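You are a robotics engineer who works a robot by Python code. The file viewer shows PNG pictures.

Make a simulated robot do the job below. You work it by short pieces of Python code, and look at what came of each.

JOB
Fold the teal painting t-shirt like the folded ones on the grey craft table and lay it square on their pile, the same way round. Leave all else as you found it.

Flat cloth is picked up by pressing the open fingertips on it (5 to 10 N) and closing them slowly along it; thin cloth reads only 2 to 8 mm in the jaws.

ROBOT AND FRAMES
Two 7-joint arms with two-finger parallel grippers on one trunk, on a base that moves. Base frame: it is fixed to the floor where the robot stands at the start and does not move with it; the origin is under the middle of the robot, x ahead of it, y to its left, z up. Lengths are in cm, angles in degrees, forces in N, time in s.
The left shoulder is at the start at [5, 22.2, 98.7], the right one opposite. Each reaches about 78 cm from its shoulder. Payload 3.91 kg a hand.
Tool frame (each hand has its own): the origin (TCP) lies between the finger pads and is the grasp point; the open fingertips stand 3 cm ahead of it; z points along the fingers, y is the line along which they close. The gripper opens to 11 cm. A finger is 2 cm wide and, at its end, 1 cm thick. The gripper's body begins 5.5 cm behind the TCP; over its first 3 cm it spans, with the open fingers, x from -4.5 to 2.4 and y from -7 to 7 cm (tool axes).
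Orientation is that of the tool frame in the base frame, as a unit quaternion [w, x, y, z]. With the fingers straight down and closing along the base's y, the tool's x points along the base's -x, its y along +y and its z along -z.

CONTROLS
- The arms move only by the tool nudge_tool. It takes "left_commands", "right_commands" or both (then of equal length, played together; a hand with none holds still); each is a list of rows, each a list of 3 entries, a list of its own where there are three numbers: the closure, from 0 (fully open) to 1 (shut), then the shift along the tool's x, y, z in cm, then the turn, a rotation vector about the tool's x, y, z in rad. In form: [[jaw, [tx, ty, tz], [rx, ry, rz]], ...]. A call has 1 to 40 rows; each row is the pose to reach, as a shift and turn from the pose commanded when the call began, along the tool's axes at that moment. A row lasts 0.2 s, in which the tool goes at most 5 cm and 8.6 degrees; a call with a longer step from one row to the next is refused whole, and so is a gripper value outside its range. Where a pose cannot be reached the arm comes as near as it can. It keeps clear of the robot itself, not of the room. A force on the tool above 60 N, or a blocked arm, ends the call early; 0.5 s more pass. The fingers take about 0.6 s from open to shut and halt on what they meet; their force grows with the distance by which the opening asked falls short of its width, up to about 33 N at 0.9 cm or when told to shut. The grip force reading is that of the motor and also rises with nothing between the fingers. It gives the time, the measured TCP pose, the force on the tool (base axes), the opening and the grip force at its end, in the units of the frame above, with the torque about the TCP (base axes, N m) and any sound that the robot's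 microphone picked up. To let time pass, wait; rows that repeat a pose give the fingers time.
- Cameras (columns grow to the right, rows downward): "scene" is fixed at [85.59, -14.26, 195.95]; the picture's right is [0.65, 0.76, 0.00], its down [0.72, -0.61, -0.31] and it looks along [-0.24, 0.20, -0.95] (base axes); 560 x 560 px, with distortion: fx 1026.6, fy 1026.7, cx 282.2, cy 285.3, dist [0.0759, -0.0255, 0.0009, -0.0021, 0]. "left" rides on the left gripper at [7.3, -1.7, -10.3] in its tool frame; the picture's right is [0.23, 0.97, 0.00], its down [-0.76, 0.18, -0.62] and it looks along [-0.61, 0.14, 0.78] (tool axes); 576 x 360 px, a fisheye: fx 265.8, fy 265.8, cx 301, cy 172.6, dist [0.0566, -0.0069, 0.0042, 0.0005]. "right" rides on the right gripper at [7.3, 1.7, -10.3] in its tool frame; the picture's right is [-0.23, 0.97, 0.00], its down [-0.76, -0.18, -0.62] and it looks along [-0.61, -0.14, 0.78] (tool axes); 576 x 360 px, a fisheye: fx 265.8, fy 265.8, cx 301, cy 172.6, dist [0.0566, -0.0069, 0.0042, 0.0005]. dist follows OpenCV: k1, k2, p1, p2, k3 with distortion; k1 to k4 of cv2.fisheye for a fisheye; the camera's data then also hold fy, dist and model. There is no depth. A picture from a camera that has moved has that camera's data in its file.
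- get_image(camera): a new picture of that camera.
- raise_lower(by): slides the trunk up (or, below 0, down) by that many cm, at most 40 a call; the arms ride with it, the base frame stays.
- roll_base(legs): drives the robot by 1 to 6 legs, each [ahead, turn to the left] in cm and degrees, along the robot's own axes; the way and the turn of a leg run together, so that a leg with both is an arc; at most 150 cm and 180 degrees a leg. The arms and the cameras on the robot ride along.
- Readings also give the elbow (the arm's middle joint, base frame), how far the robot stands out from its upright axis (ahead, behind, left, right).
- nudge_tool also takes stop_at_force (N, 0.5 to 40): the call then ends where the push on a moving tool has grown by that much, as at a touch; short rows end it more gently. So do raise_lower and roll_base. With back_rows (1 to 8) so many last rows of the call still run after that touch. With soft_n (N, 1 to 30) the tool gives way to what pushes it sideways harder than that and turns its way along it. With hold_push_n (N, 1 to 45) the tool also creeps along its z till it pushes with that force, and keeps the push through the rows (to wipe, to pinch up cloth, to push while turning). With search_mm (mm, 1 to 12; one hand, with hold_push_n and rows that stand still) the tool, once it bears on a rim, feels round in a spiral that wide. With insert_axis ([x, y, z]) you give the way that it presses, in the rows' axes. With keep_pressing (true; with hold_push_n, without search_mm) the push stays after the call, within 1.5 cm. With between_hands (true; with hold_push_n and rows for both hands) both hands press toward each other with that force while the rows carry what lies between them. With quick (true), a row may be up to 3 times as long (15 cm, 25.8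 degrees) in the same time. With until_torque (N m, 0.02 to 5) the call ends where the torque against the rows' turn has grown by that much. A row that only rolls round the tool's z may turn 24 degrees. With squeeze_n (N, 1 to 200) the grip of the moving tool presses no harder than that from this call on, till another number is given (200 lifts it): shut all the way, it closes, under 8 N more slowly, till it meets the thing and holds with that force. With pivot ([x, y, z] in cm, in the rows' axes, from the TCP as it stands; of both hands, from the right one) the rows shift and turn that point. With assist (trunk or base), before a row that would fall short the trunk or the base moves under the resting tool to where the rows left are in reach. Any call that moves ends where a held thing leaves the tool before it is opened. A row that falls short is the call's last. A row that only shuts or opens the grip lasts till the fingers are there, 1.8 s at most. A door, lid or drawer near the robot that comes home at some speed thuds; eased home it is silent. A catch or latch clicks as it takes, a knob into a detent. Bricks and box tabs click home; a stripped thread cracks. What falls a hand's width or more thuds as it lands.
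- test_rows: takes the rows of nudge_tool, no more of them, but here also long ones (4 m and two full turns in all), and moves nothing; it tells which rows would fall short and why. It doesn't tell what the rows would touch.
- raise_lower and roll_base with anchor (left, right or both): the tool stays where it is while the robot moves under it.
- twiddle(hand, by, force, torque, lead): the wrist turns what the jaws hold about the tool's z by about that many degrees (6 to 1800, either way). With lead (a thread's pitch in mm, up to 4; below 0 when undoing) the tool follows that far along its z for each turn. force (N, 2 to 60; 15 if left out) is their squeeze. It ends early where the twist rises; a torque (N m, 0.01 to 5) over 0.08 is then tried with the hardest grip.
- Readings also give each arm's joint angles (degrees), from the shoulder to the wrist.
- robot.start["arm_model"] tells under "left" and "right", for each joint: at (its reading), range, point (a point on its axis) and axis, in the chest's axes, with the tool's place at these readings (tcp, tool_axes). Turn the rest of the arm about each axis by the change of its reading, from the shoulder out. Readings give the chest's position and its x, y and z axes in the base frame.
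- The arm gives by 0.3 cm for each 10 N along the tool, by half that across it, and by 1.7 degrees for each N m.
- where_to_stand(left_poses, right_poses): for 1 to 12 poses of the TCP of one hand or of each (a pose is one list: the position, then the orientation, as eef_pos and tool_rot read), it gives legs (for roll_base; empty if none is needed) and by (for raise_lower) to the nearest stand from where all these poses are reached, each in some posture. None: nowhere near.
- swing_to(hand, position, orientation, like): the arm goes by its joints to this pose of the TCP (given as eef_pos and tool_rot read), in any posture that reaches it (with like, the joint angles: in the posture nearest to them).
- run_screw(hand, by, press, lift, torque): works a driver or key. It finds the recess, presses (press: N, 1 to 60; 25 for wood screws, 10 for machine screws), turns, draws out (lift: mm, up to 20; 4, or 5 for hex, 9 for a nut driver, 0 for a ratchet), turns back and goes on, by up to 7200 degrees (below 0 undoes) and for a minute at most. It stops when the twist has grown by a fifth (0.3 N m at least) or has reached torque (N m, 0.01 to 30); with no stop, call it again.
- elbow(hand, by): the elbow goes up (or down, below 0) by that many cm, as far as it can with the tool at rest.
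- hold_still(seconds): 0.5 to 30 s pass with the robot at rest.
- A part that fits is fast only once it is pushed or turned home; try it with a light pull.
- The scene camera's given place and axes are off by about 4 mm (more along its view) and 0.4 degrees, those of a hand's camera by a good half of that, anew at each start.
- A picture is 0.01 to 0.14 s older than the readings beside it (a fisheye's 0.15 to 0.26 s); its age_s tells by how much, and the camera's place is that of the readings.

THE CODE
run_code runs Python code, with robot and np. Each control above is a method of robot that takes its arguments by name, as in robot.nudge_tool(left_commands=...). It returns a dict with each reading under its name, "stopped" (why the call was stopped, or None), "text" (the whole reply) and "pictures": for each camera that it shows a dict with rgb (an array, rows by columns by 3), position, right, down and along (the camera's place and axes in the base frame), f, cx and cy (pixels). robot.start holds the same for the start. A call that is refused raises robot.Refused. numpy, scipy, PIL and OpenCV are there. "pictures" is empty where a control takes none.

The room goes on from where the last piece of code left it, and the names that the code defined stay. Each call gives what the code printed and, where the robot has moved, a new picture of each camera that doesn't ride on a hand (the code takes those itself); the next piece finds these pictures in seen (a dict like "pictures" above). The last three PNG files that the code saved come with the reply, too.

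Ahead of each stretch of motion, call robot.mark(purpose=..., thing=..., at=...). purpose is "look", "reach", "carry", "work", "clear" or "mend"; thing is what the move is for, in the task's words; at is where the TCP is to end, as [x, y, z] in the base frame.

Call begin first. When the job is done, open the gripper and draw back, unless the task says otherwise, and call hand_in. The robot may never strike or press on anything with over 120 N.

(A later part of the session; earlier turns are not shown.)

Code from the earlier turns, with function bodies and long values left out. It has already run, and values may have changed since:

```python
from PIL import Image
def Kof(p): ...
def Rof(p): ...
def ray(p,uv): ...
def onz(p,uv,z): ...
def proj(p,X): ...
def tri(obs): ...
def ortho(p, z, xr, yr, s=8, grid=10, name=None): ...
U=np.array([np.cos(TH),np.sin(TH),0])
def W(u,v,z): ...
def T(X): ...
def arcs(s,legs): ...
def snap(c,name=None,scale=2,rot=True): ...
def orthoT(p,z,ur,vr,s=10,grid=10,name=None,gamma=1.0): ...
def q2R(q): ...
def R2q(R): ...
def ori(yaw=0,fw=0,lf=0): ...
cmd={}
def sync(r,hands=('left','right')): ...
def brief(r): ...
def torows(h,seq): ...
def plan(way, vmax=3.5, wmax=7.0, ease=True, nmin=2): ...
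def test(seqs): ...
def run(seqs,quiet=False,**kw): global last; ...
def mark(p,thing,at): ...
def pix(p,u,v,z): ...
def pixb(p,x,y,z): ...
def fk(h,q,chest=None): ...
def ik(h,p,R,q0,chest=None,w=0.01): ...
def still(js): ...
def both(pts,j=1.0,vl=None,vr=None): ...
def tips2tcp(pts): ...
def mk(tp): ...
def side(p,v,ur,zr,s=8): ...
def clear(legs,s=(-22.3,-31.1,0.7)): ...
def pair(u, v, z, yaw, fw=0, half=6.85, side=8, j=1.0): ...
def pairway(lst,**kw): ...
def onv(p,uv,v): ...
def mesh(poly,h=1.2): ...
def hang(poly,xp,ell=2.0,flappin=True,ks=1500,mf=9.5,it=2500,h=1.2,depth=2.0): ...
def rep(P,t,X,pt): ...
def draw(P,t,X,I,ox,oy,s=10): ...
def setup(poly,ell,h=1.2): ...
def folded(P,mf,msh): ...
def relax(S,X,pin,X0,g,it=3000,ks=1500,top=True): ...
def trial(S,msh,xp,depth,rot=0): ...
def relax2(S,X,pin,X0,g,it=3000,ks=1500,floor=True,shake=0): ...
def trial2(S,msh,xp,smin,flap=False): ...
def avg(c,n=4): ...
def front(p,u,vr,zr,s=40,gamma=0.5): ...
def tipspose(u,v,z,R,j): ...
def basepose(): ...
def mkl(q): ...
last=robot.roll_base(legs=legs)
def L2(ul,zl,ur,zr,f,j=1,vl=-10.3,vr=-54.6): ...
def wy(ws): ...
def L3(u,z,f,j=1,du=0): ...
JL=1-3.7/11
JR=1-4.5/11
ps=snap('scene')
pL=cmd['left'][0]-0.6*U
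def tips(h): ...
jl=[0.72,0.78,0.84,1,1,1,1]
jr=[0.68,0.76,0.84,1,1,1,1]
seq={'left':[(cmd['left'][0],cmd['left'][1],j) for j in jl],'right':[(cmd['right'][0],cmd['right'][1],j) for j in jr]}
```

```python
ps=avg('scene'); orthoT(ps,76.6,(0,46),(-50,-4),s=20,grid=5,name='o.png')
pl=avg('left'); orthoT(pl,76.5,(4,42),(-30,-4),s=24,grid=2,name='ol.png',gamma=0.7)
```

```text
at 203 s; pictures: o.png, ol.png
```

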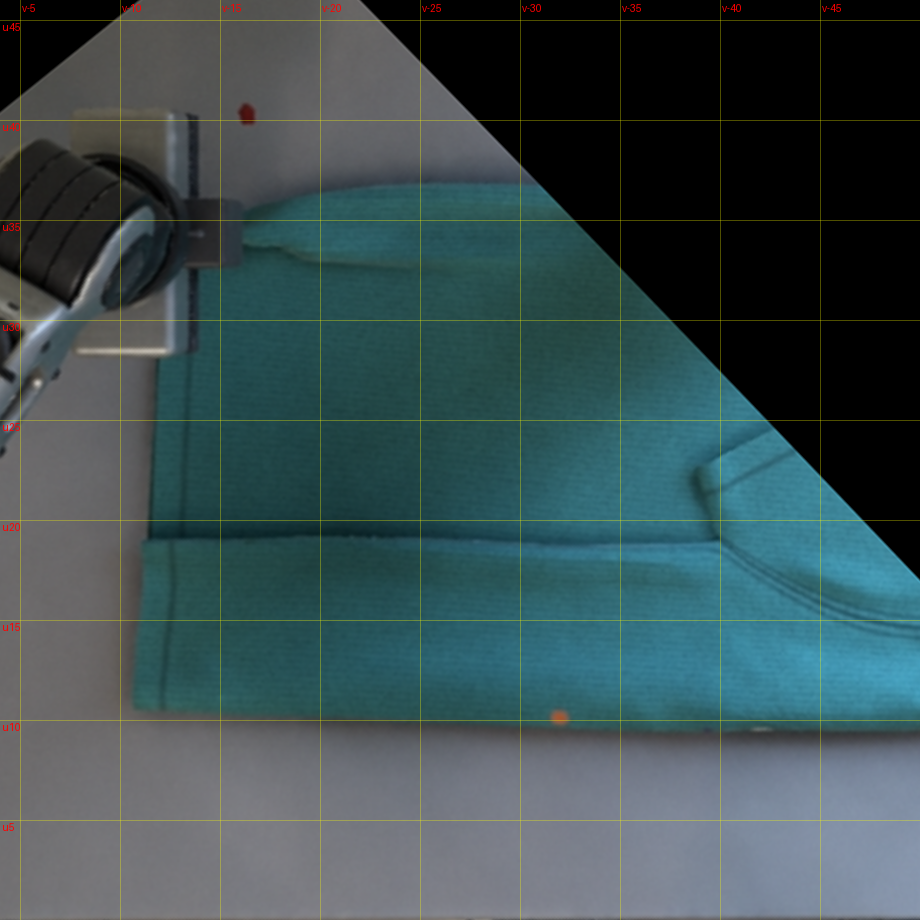

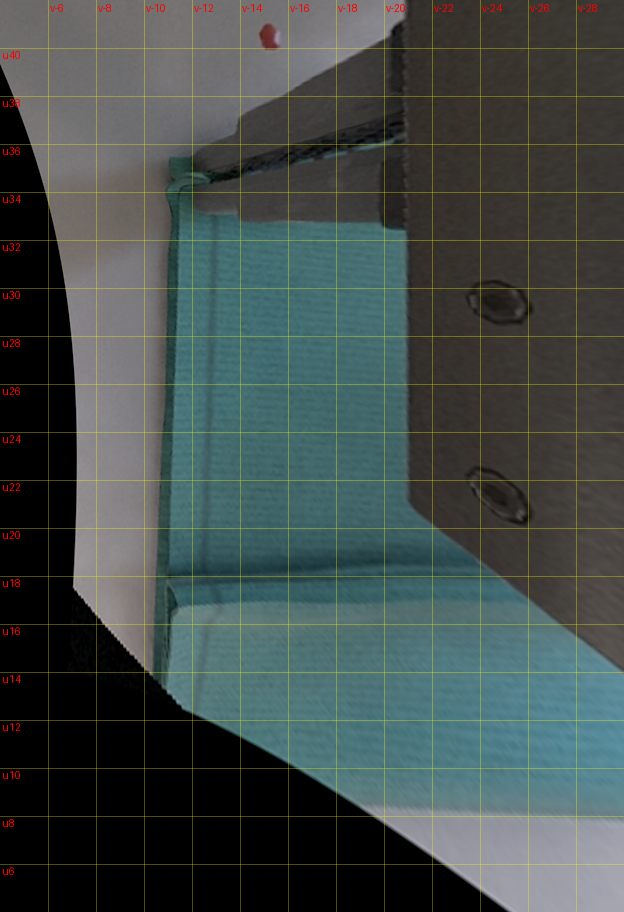

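```python
mark('work','far side of the teal t-shirt (fold over)',W(23,-13,80))
way={'left':[tipspose(33.3,-13.1,80.0,ori(-90,10),1),tipspose(29.3,-13.1,82.2,ori(-90,25),1)],
     'right':[tipspose(37.3,-46,85,ori(180,30),1),tipspose(29.5,-46.5,90.5,ori(180,40),1)]}
sq=plan(way,vmax=2.2,wmax=5)
print(len(sq['left']))
r=run(sq)
print(tips('left'),tips('right'))
pl=snap('left','l.png'); pr=snap('right','r.png')
```

```text
11
t 205.7 stopped None
left uvz [ 28.06 -13.1   84.5 ] F [0.8, 0.7, 0.3] w 0.36 g 21.0 q [94.2, 60.5, -114.2, 110.8, 61.3, -57.0, -27.0] elb [  2.   7. 112.]
right uvz [ 27.68 -46.63  92.3 ] F [0.1, 2.0, -3.3] w 0.41 g 33.0 q [94.3, 27.2, -103.5, 113.5, 48.1, -77.0, -86.5] elb [ 11. -74. 113.]
  > left joints allow a turn about the tool's z of: [150.0, -210.0]
  > right joints allow a turn about the tool's z of: [330.0, -110.0]
[ 29.3  -13.1   81.77] [ 29.59 -46.62  89.99]
at 206 s; pictures: scene, l.png, r.png
```

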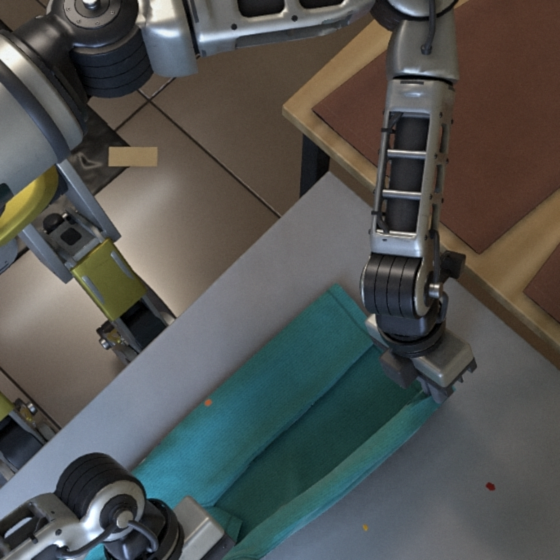

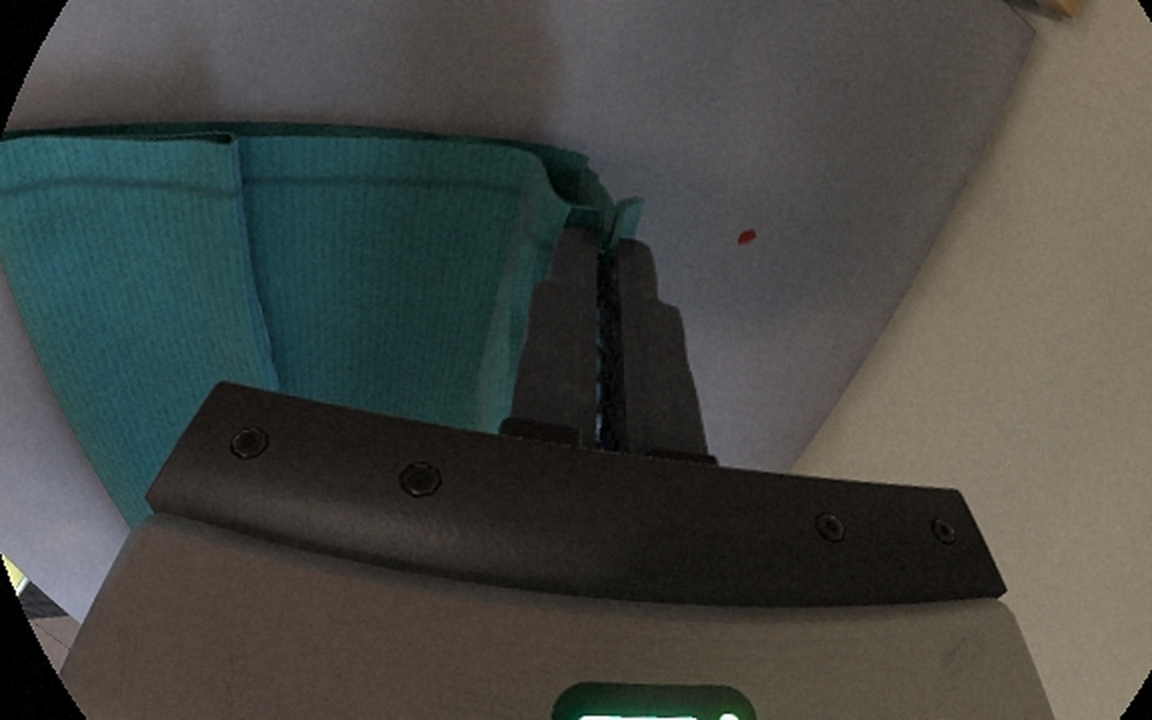

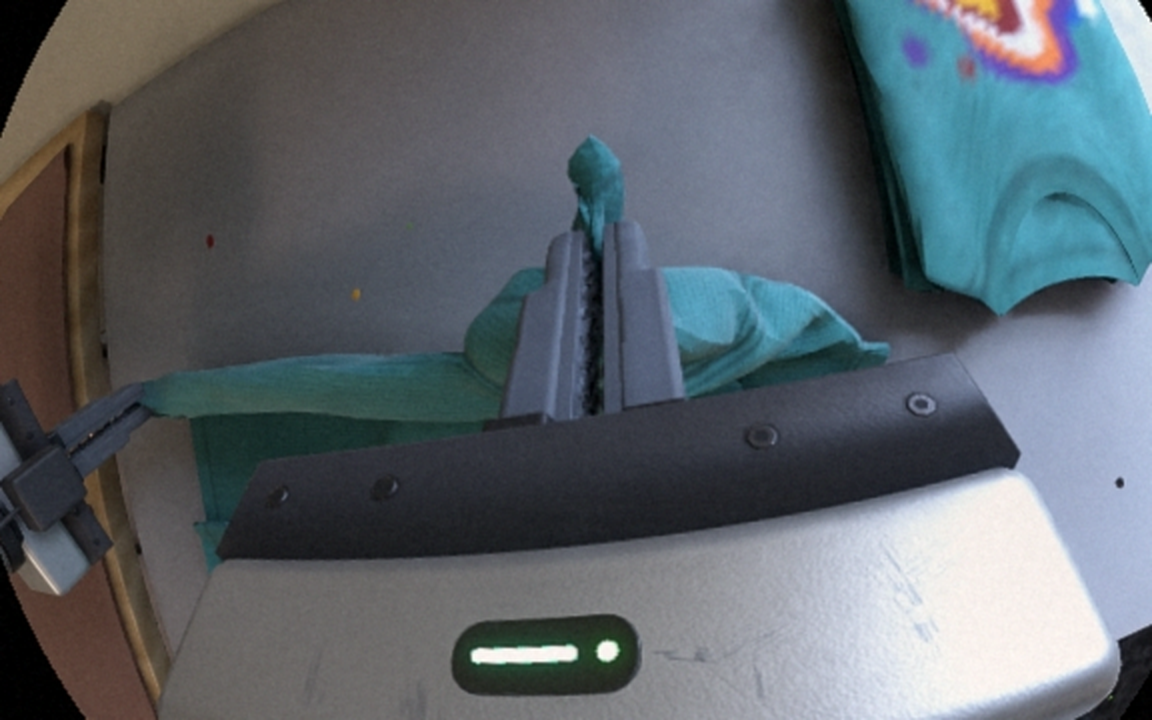

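```python
sync(last)
ps=avg('scene'); orthoT(ps,76.6,(0,40),(-50,-4),s=20,grid=5,name='o.png')
pl=avg('left'); orthoT(pl,76.4,(4,42),(-30,-4),s=24,grid=2,name='ol.png',gamma=0.7)
pr=avg('right'); orthoT(pr,76.5,(14,52),(-84,-8),s=16,grid=5,name='or.png',gamma=0.8)
```

```text
at 206 s; pictures: o.png, ol.png, or.png
```

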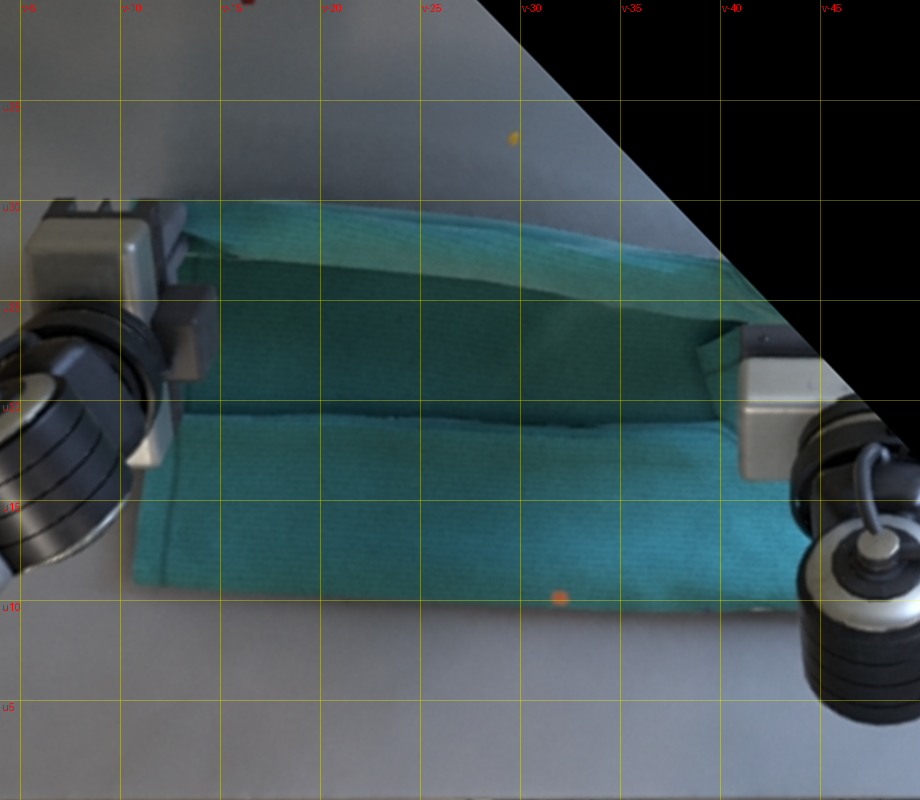

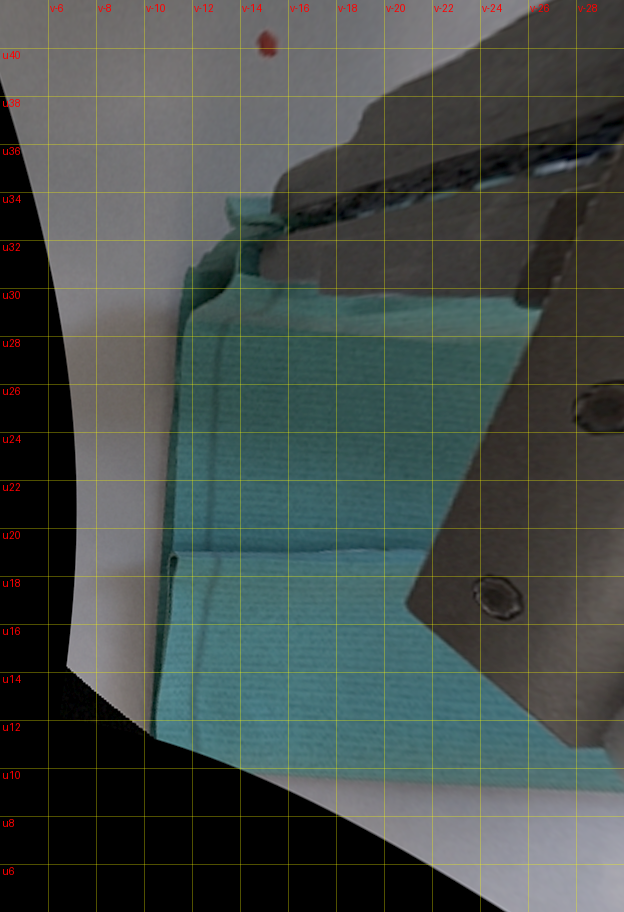

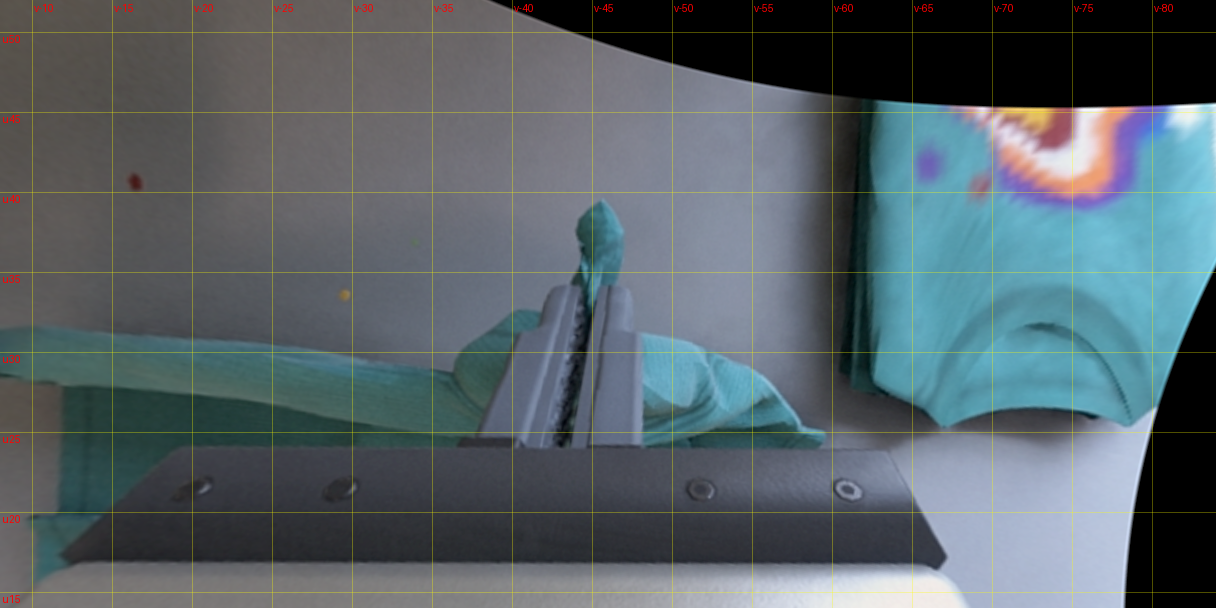

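```python
way={'left':[tipspose(28.4,-13.1,81.7,ori(-90,28),1),tipspose(26.9,-13.0,80.3,ori(-90,34),1)],
     'right':[tipspose(27.6,-46.7,90.0,ori(180,42),1),tipspose(22.2,-46.8,84.6,ori(180,48),1)]}
sq=plan(way,vmax=1.8,wmax=4)
print(len(sq['left']))
r=run(sq)
print(tips('left'),tips('right'))
ps=avg('scene'); orthoT(ps,76.6,(0,40),(-50,-4),s=20,grid=5,name='o.png')
pr=avg('right'); Image.fromarray(pr['rgb']).resize((1152,720),Image.LANCZOS).save('r.png'); orthoT(pr,77,(14,52),(-84,-8),s=16,grid=5,name='or.png',gamma=0.8)
```

```text
8
t 207.8 stopped None
left uvz [ 25.24 -12.95  82.73] F [0.8, 1.2, 2.5] w 0.36 g 21.2 q [88.0, 66.4, -115.4, 120.8, 38.1, -54.4, -12.3] elb [ -0.   9. 110.]
right uvz [ 19.88 -46.73  86.63] F [-1.7, 1.5, -1.5] w 0.39 g 33.4 q [85.5, 25.3, -113.4, 128.1, 24.8, -89.0, -67.7] elb [ 11. -74. 108.]
  > left joints allow a turn about the tool's z of: [170.0, -200.0]
  > right joints allow a turn about the tool's z of: [280.0, -140.0]
[ 26.92 -12.95  80.25] [ 22.1  -46.72  84.61]
at 208 s; pictures: scene, o.png, r.png, or.png
```

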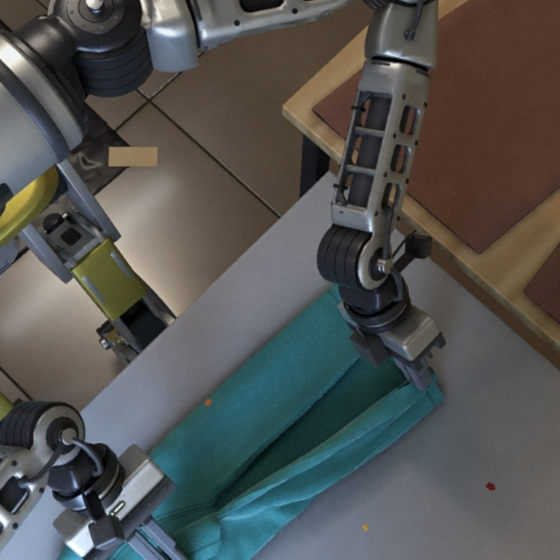

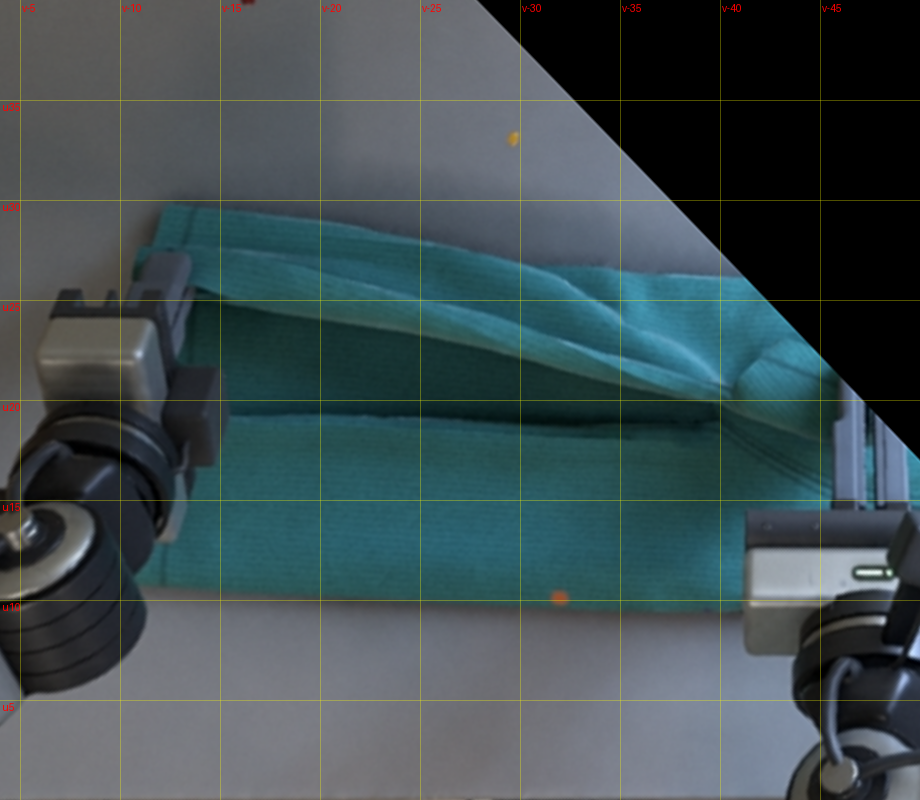

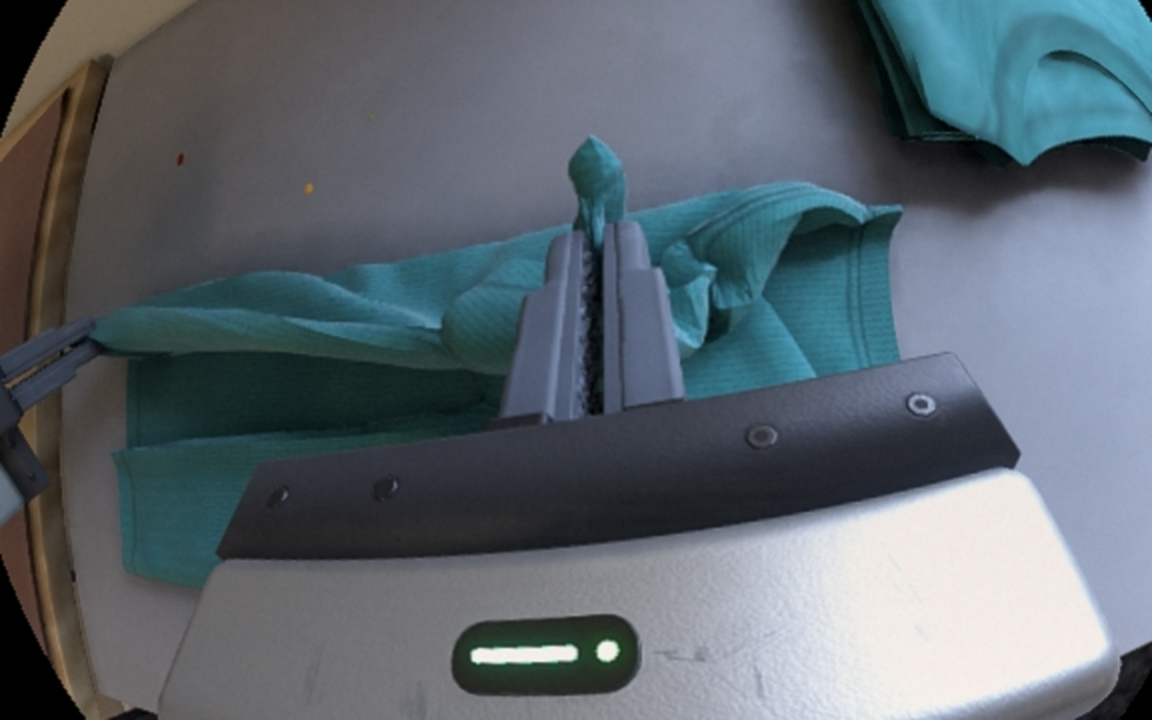

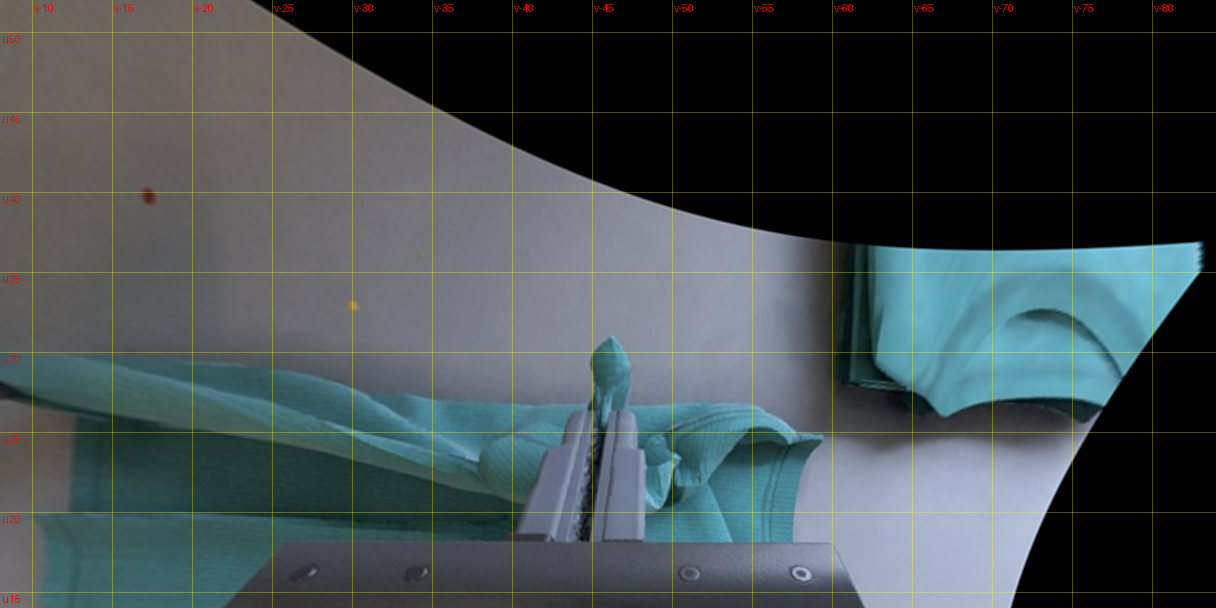

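```python
mark('mend','far sleeve of the teal t-shirt',W(31,-46.6,93))
way={'left':[tipspose(28.2,-13.0,81.4,ori(-90,30),1),tipspose(29.2,-13.0,81.7,ori(-90,27),1)],
     'right':[tipspose(27.5,-46.7,90.5,ori(180,43),1),tipspose(33.5,-46.5,90.6,ori(180,40),1)]}
sq=plan(way,vmax=2.0,wmax=4)
print(len(sq['left']))
r=run(sq)
print(tips('left'),tips('right'))
ps=avg('scene'); orthoT(ps,76.6,(0,40),(-50,-4),s=20,grid=5,name='o.png')
pr=avg('right'); Image.fromarray(pr['rgb']).resize((1152,720),Image.LANCZOS).save('r.png'); orthoT(pr,77,(14,52),(-84,-8),s=16,grid=5,name='or.png',gamma=0.8)
```

```text
10
t 210.5 stopped None
left uvz [ 27.85 -12.99  84.36] F [-1.2, 0.5, 0.0] w 0.36 g 20.9 q [92.5, 62.2, -113.5, 113.0, 55.8, -55.8, -23.9] elb [  1.   8. 111.]
right uvz [ 31.52 -46.46  92.85] F [-2.0, 1.9, -1.5] w 0.39 g 32.9 q [93.8, 25.4, -102.1, 104.9, 49.5, -73.5, -92.5] elb [ 11. -74. 113.]
  > left joints allow a turn about the tool's z of: [160.0, -200.0]
  > right joints allow a turn about the tool's z of: [340.0, -100.0]
[ 29.23 -12.99  81.7 ] [ 33.46 -46.46  90.56]
at 211 s; pictures: scene, o.png, r.png, or.png
```

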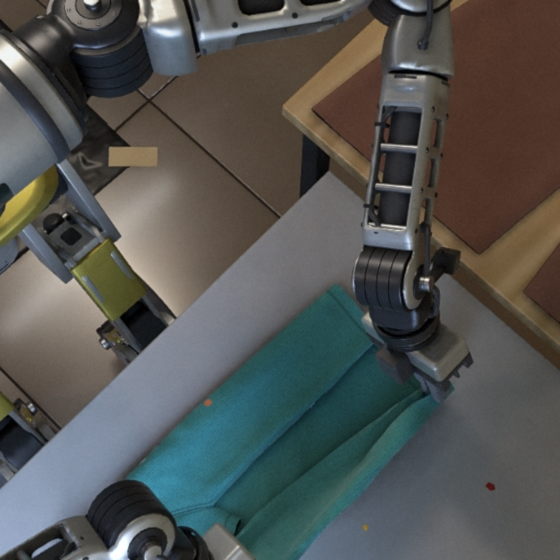

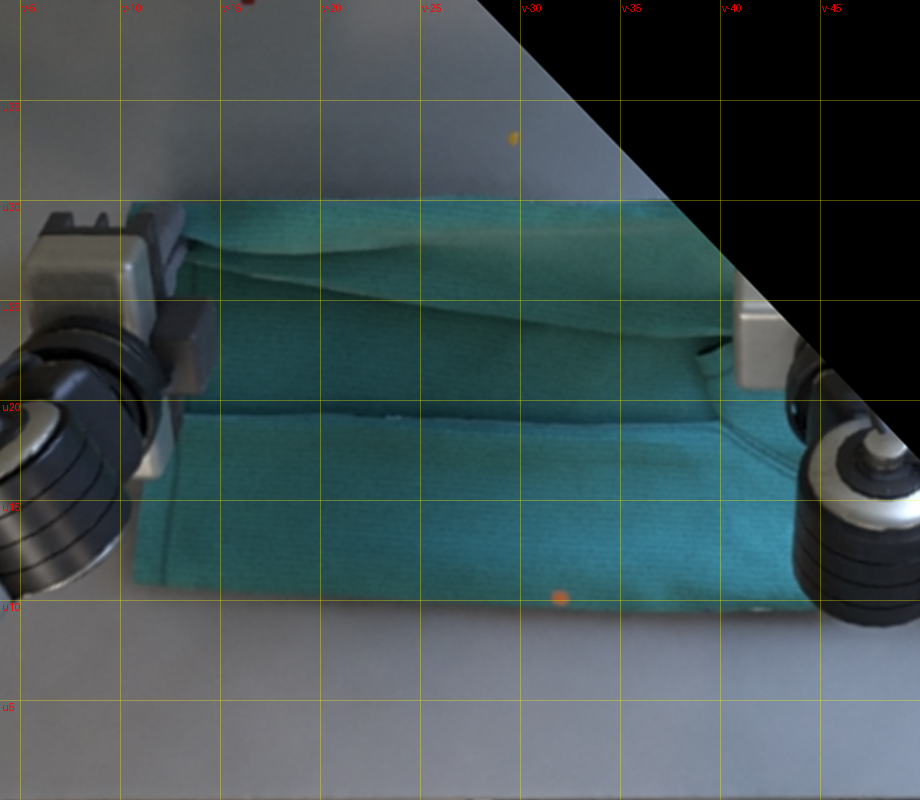

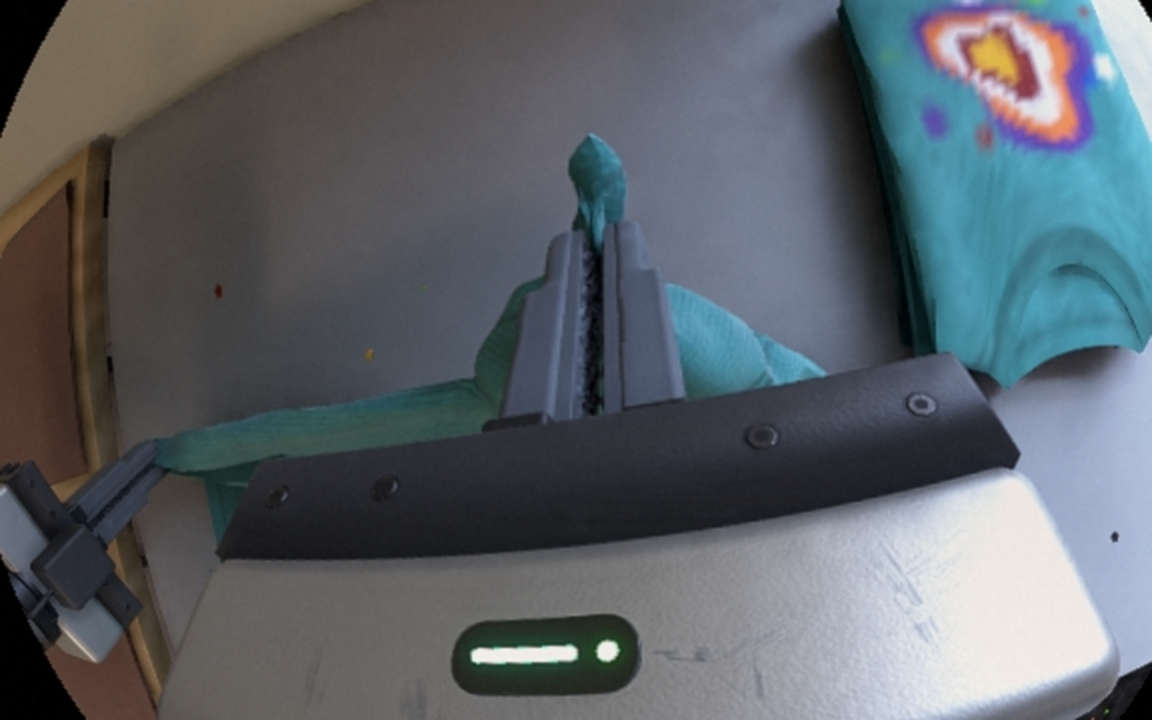

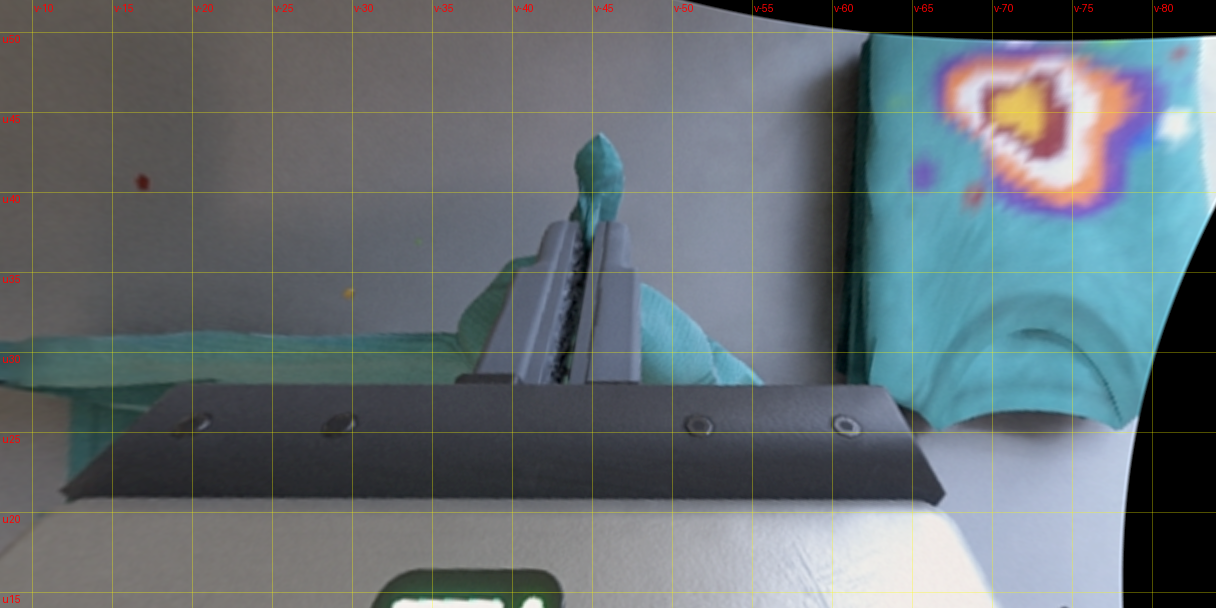

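```python
pl=avg('left'); I=Image.fromarray((255*(pl['rgb']/255.)**0.7).astype(np.uint8)).resize((1440,900),Image.LANCZOS); I.save('l.png')
I=Image.fromarray((255*(ps['rgb']/255.)**0.7).astype(np.uint8)).crop((120,300,480,560)).resize((1440,1040),Image.LANCZOS); I.save('s.png')
print(T(ps['position']),T(pl['position']),T(pr['position']))
```

```text
[ 33.52489526 -43.6052875  195.95      ] [21.54755762 -5.52742801 92.78      ] [ 30.44907903 -48.1422308  105.36      ]
at 211 s; pictures: l.png, s.png
```

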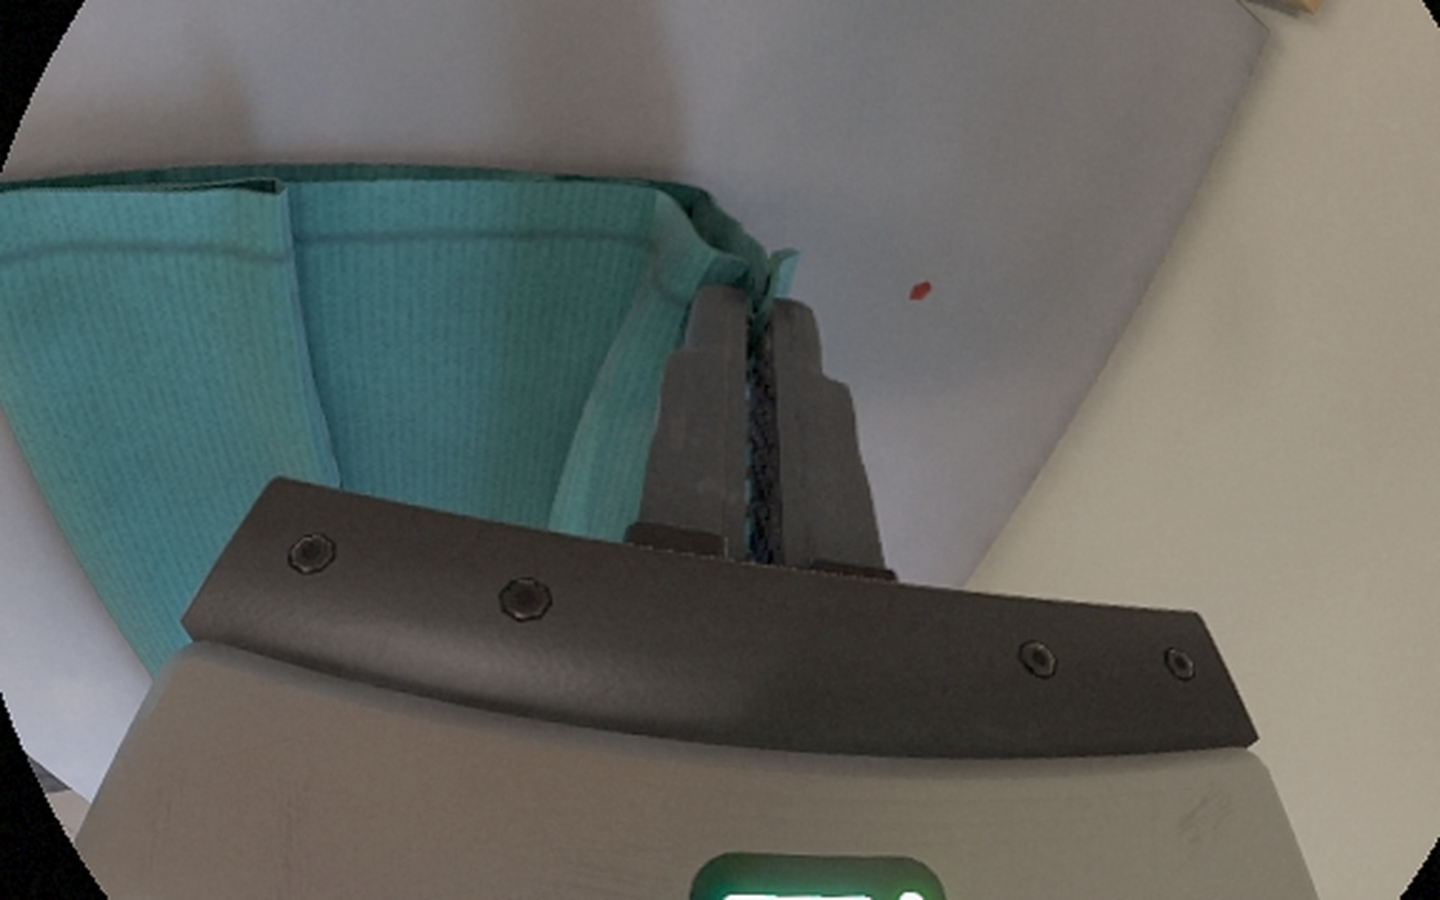

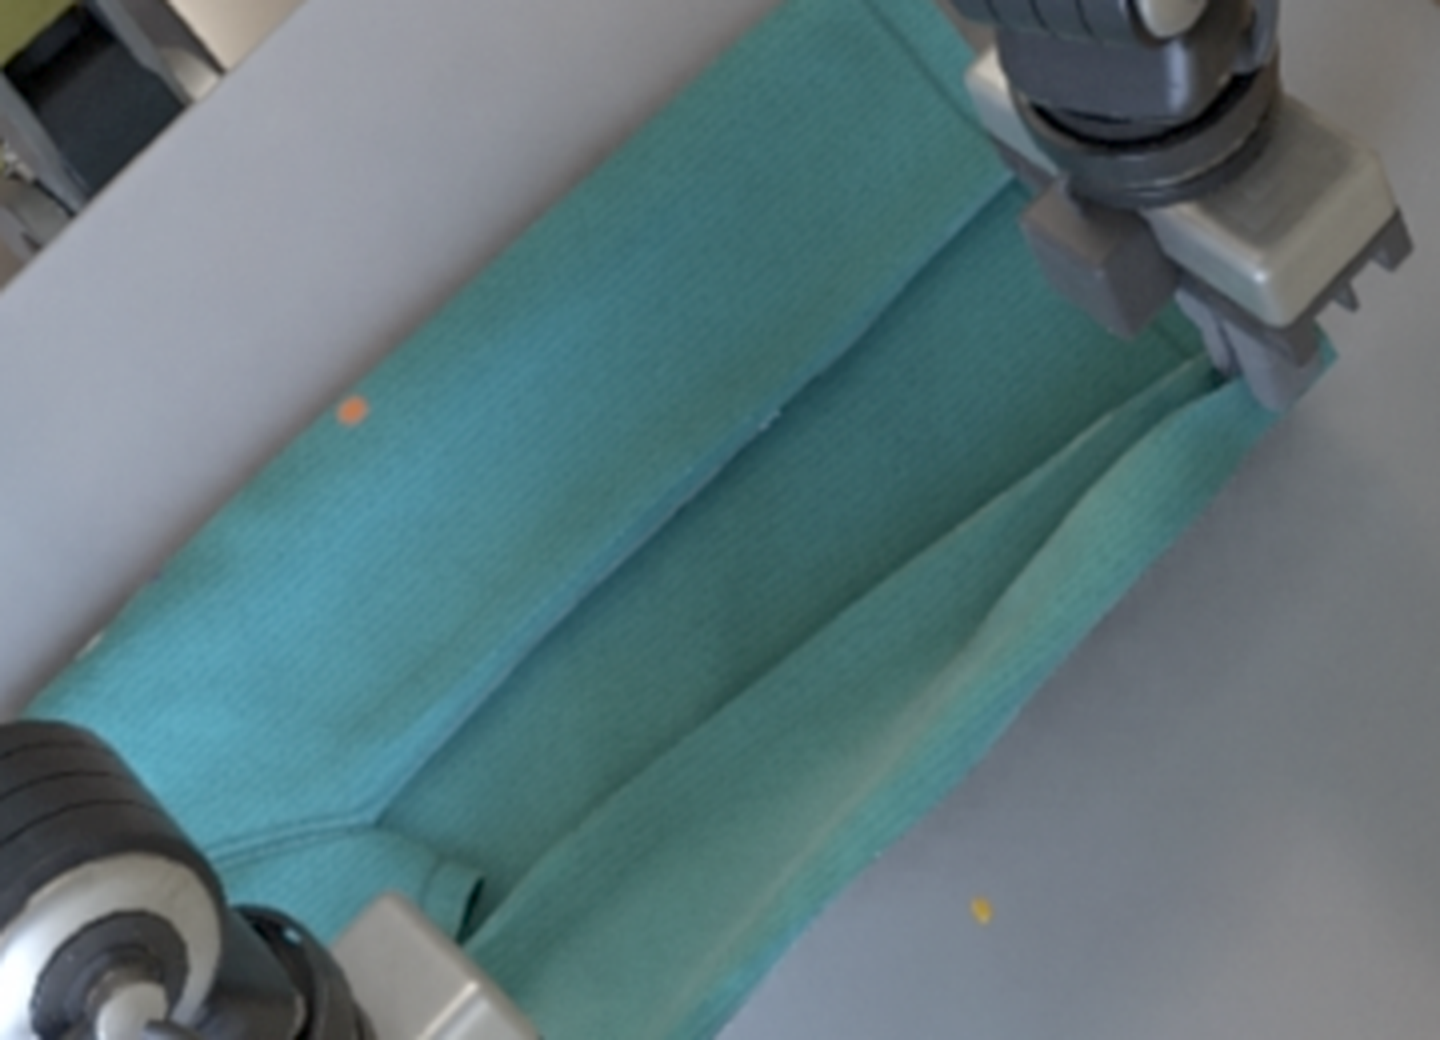

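```python
way={'left':[tipspose(31.3,-12.9,81.0,ori(-90,22),1)],
     'right':[tipspose(39.8,-46.3,89.0,ori(180,36),1)]}
sq=plan(way,vmax=1.8,wmax=4)
print(len(sq['left']))
r=run(sq)
print(tips('left'),tips('right'))
ps=avg('scene'); orthoT(ps,76.6,(0,40),(-50,-4),s=20,grid=5,name='o.png')
pr=avg('right'); Image.fromarray(pr['rgb']).resize((1152,720),Image.LANCZOS).save('r.png')
```

```text
6
t 212.3 stopped None
left uvz [ 30.18 -12.85  83.81] F [0.4, 2.7, 1.1] w 0.36 g 21.0 q [94.7, 56.9, -114.9, 103.9, 67.0, -55.5, -31.7] elb [  4.   6. 112.]
right uvz [ 37.98 -46.25  91.39] F [-1.9, -1.0, -0.9] w 0.39 g 32.9 q [92.4, 19.2, -101.7, 84.7, 58.1, -65.9, -106.0] elb [ 12. -71. 112.]
  > left joints allow a turn about the tool's z of: [140.0, -210.0]
  > right joints allow a turn about the tool's z of: [340.0, -70.0]
[ 31.32 -12.86  81.04] [ 39.75 -46.26  88.97]
at 213 s; pictures: scene, o.png, r.png
```

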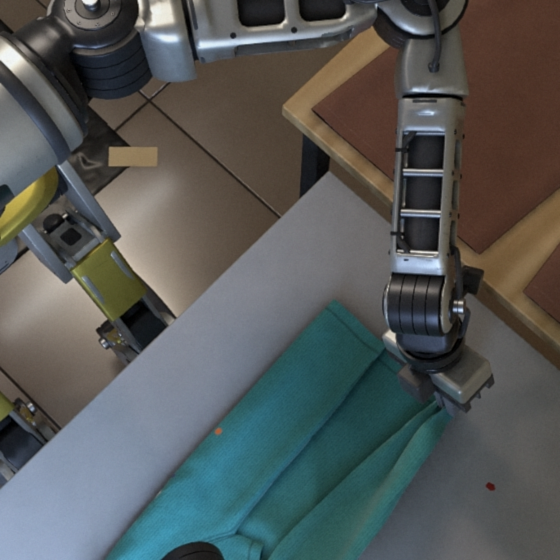

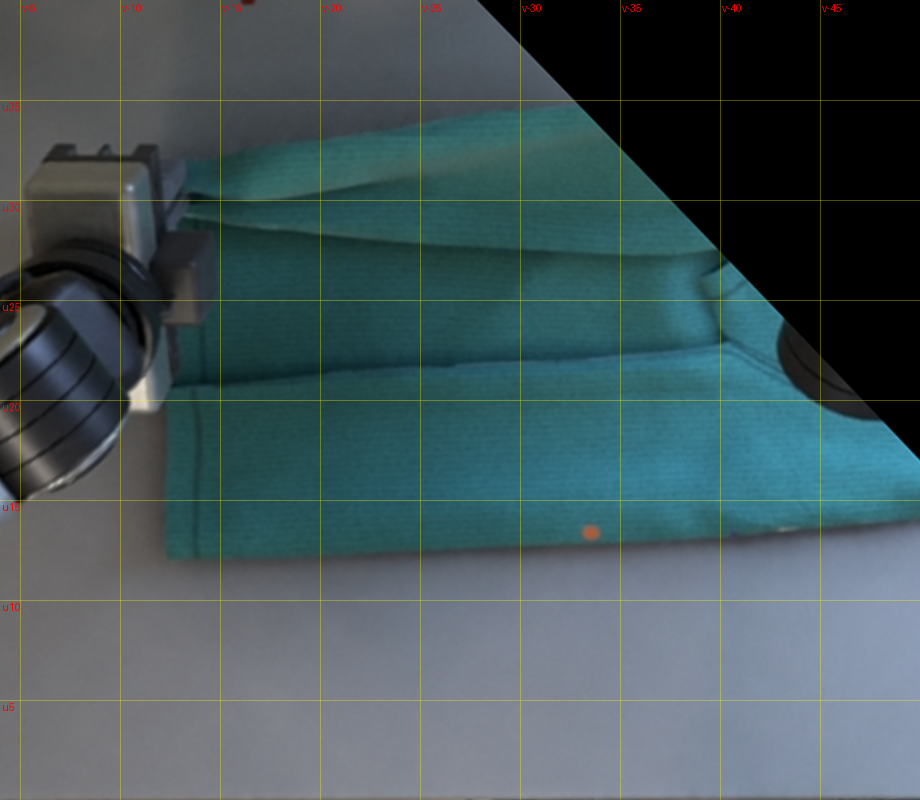

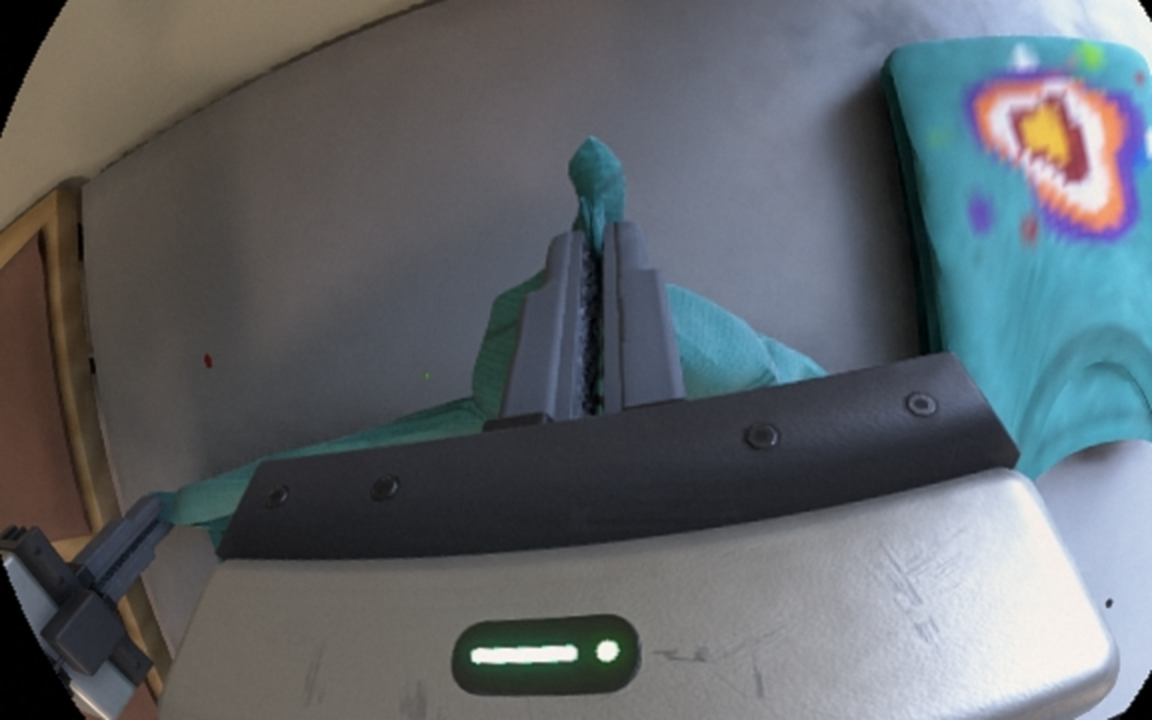

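```python
p0=robot.start['pictures']['scene']
orthoT(p0,76.4,(-2,62),(-70,2),s=14,grid=5,name='o0.png')
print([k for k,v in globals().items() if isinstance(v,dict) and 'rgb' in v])
import os; print(sorted(os.listdir('.'))[:200])
```

```text
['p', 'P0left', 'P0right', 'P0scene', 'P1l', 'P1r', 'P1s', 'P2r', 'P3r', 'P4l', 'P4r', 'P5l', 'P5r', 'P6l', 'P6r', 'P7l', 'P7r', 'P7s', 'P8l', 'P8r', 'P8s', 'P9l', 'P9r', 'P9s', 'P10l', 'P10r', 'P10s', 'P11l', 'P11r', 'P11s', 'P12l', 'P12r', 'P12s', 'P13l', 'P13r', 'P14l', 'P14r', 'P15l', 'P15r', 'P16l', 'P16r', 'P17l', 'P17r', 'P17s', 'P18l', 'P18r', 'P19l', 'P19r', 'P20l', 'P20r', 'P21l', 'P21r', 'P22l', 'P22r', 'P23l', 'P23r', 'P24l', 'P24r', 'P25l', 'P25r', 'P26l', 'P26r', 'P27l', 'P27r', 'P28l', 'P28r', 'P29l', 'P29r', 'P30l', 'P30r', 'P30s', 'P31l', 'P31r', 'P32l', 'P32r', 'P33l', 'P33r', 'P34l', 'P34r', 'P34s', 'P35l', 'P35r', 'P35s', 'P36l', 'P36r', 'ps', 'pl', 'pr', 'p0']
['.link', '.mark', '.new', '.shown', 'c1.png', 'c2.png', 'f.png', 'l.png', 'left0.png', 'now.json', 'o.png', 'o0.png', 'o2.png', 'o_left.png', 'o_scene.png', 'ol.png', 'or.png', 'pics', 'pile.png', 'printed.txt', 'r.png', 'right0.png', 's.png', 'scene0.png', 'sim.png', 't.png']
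at 213 s; pictures: o0.png
```

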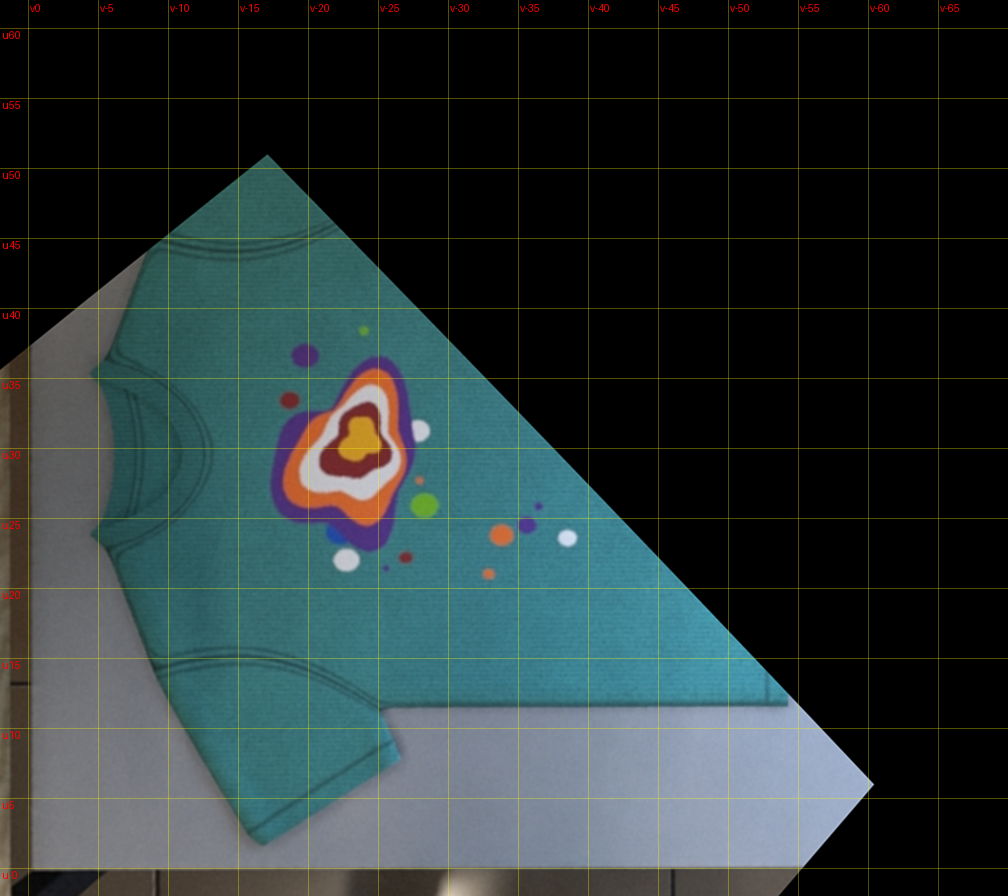

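```python
mark('work','far side of the teal t-shirt (fold over)',W(20,-48,81))
way={'left':[tipspose(31.0,-13.2,81.3,ori(-90,24),1),tipspose(30.1,-13.5,81.5,ori(-90,28),1),tipspose(28.6,-13.6,80.2,ori(-90,34),1)],
     'right':[tipspose(36,-46.9,88.2,ori(180,38),1),tipspose(32,-47.4,87.8,ori(180,42),1),tipspose(27.0,-47.9,83.2,ori(180,48),1)]}
sq=plan(way,vmax=1.8,wmax=4)
print(len(sq['left']))
r=run(sq)
print(tips('left'),tips('right'))
ps=avg('scene'); orthoT(ps,76.6,(0,40),(-50,-4),s=20,grid=5,name='o.png')
pr=avg('right'); Image.fromarray(pr['rgb']).resize((1152,720),Image.LANCZOS).save('r.png'); orthoT(pr,77,(14,52),(-84,-8),s=16,grid=5,name='or.png',gamma=0.8)
```

```text
11
t 215.2 stopped None
left uvz [ 26.93 -13.54  82.65] F [0.9, 2.3, 1.1] w 0.36 g 20.9 q [89.2, 63.2, -115.6, 117.5, 40.3, -54.0, -12.5] elb [  1.   8. 110.]
right uvz [ 24.66 -47.83  85.18] F [-1.9, 1.1, -2.3] w 0.39 g 33.0 q [84.8, 27.9, -112.8, 119.5, 23.9, -79.9, -73.1] elb [ 10. -75. 108.]
  > left joints allow a turn about the tool's z of: [170.0, -200.0]
  > right joints allow a turn about the tool's z of: [290.0, -130.0]
[ 28.61 -13.54  80.16] [ 26.89 -47.83  83.18]
at 215 s; pictures: scene, o.png, r.png, or.png
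```

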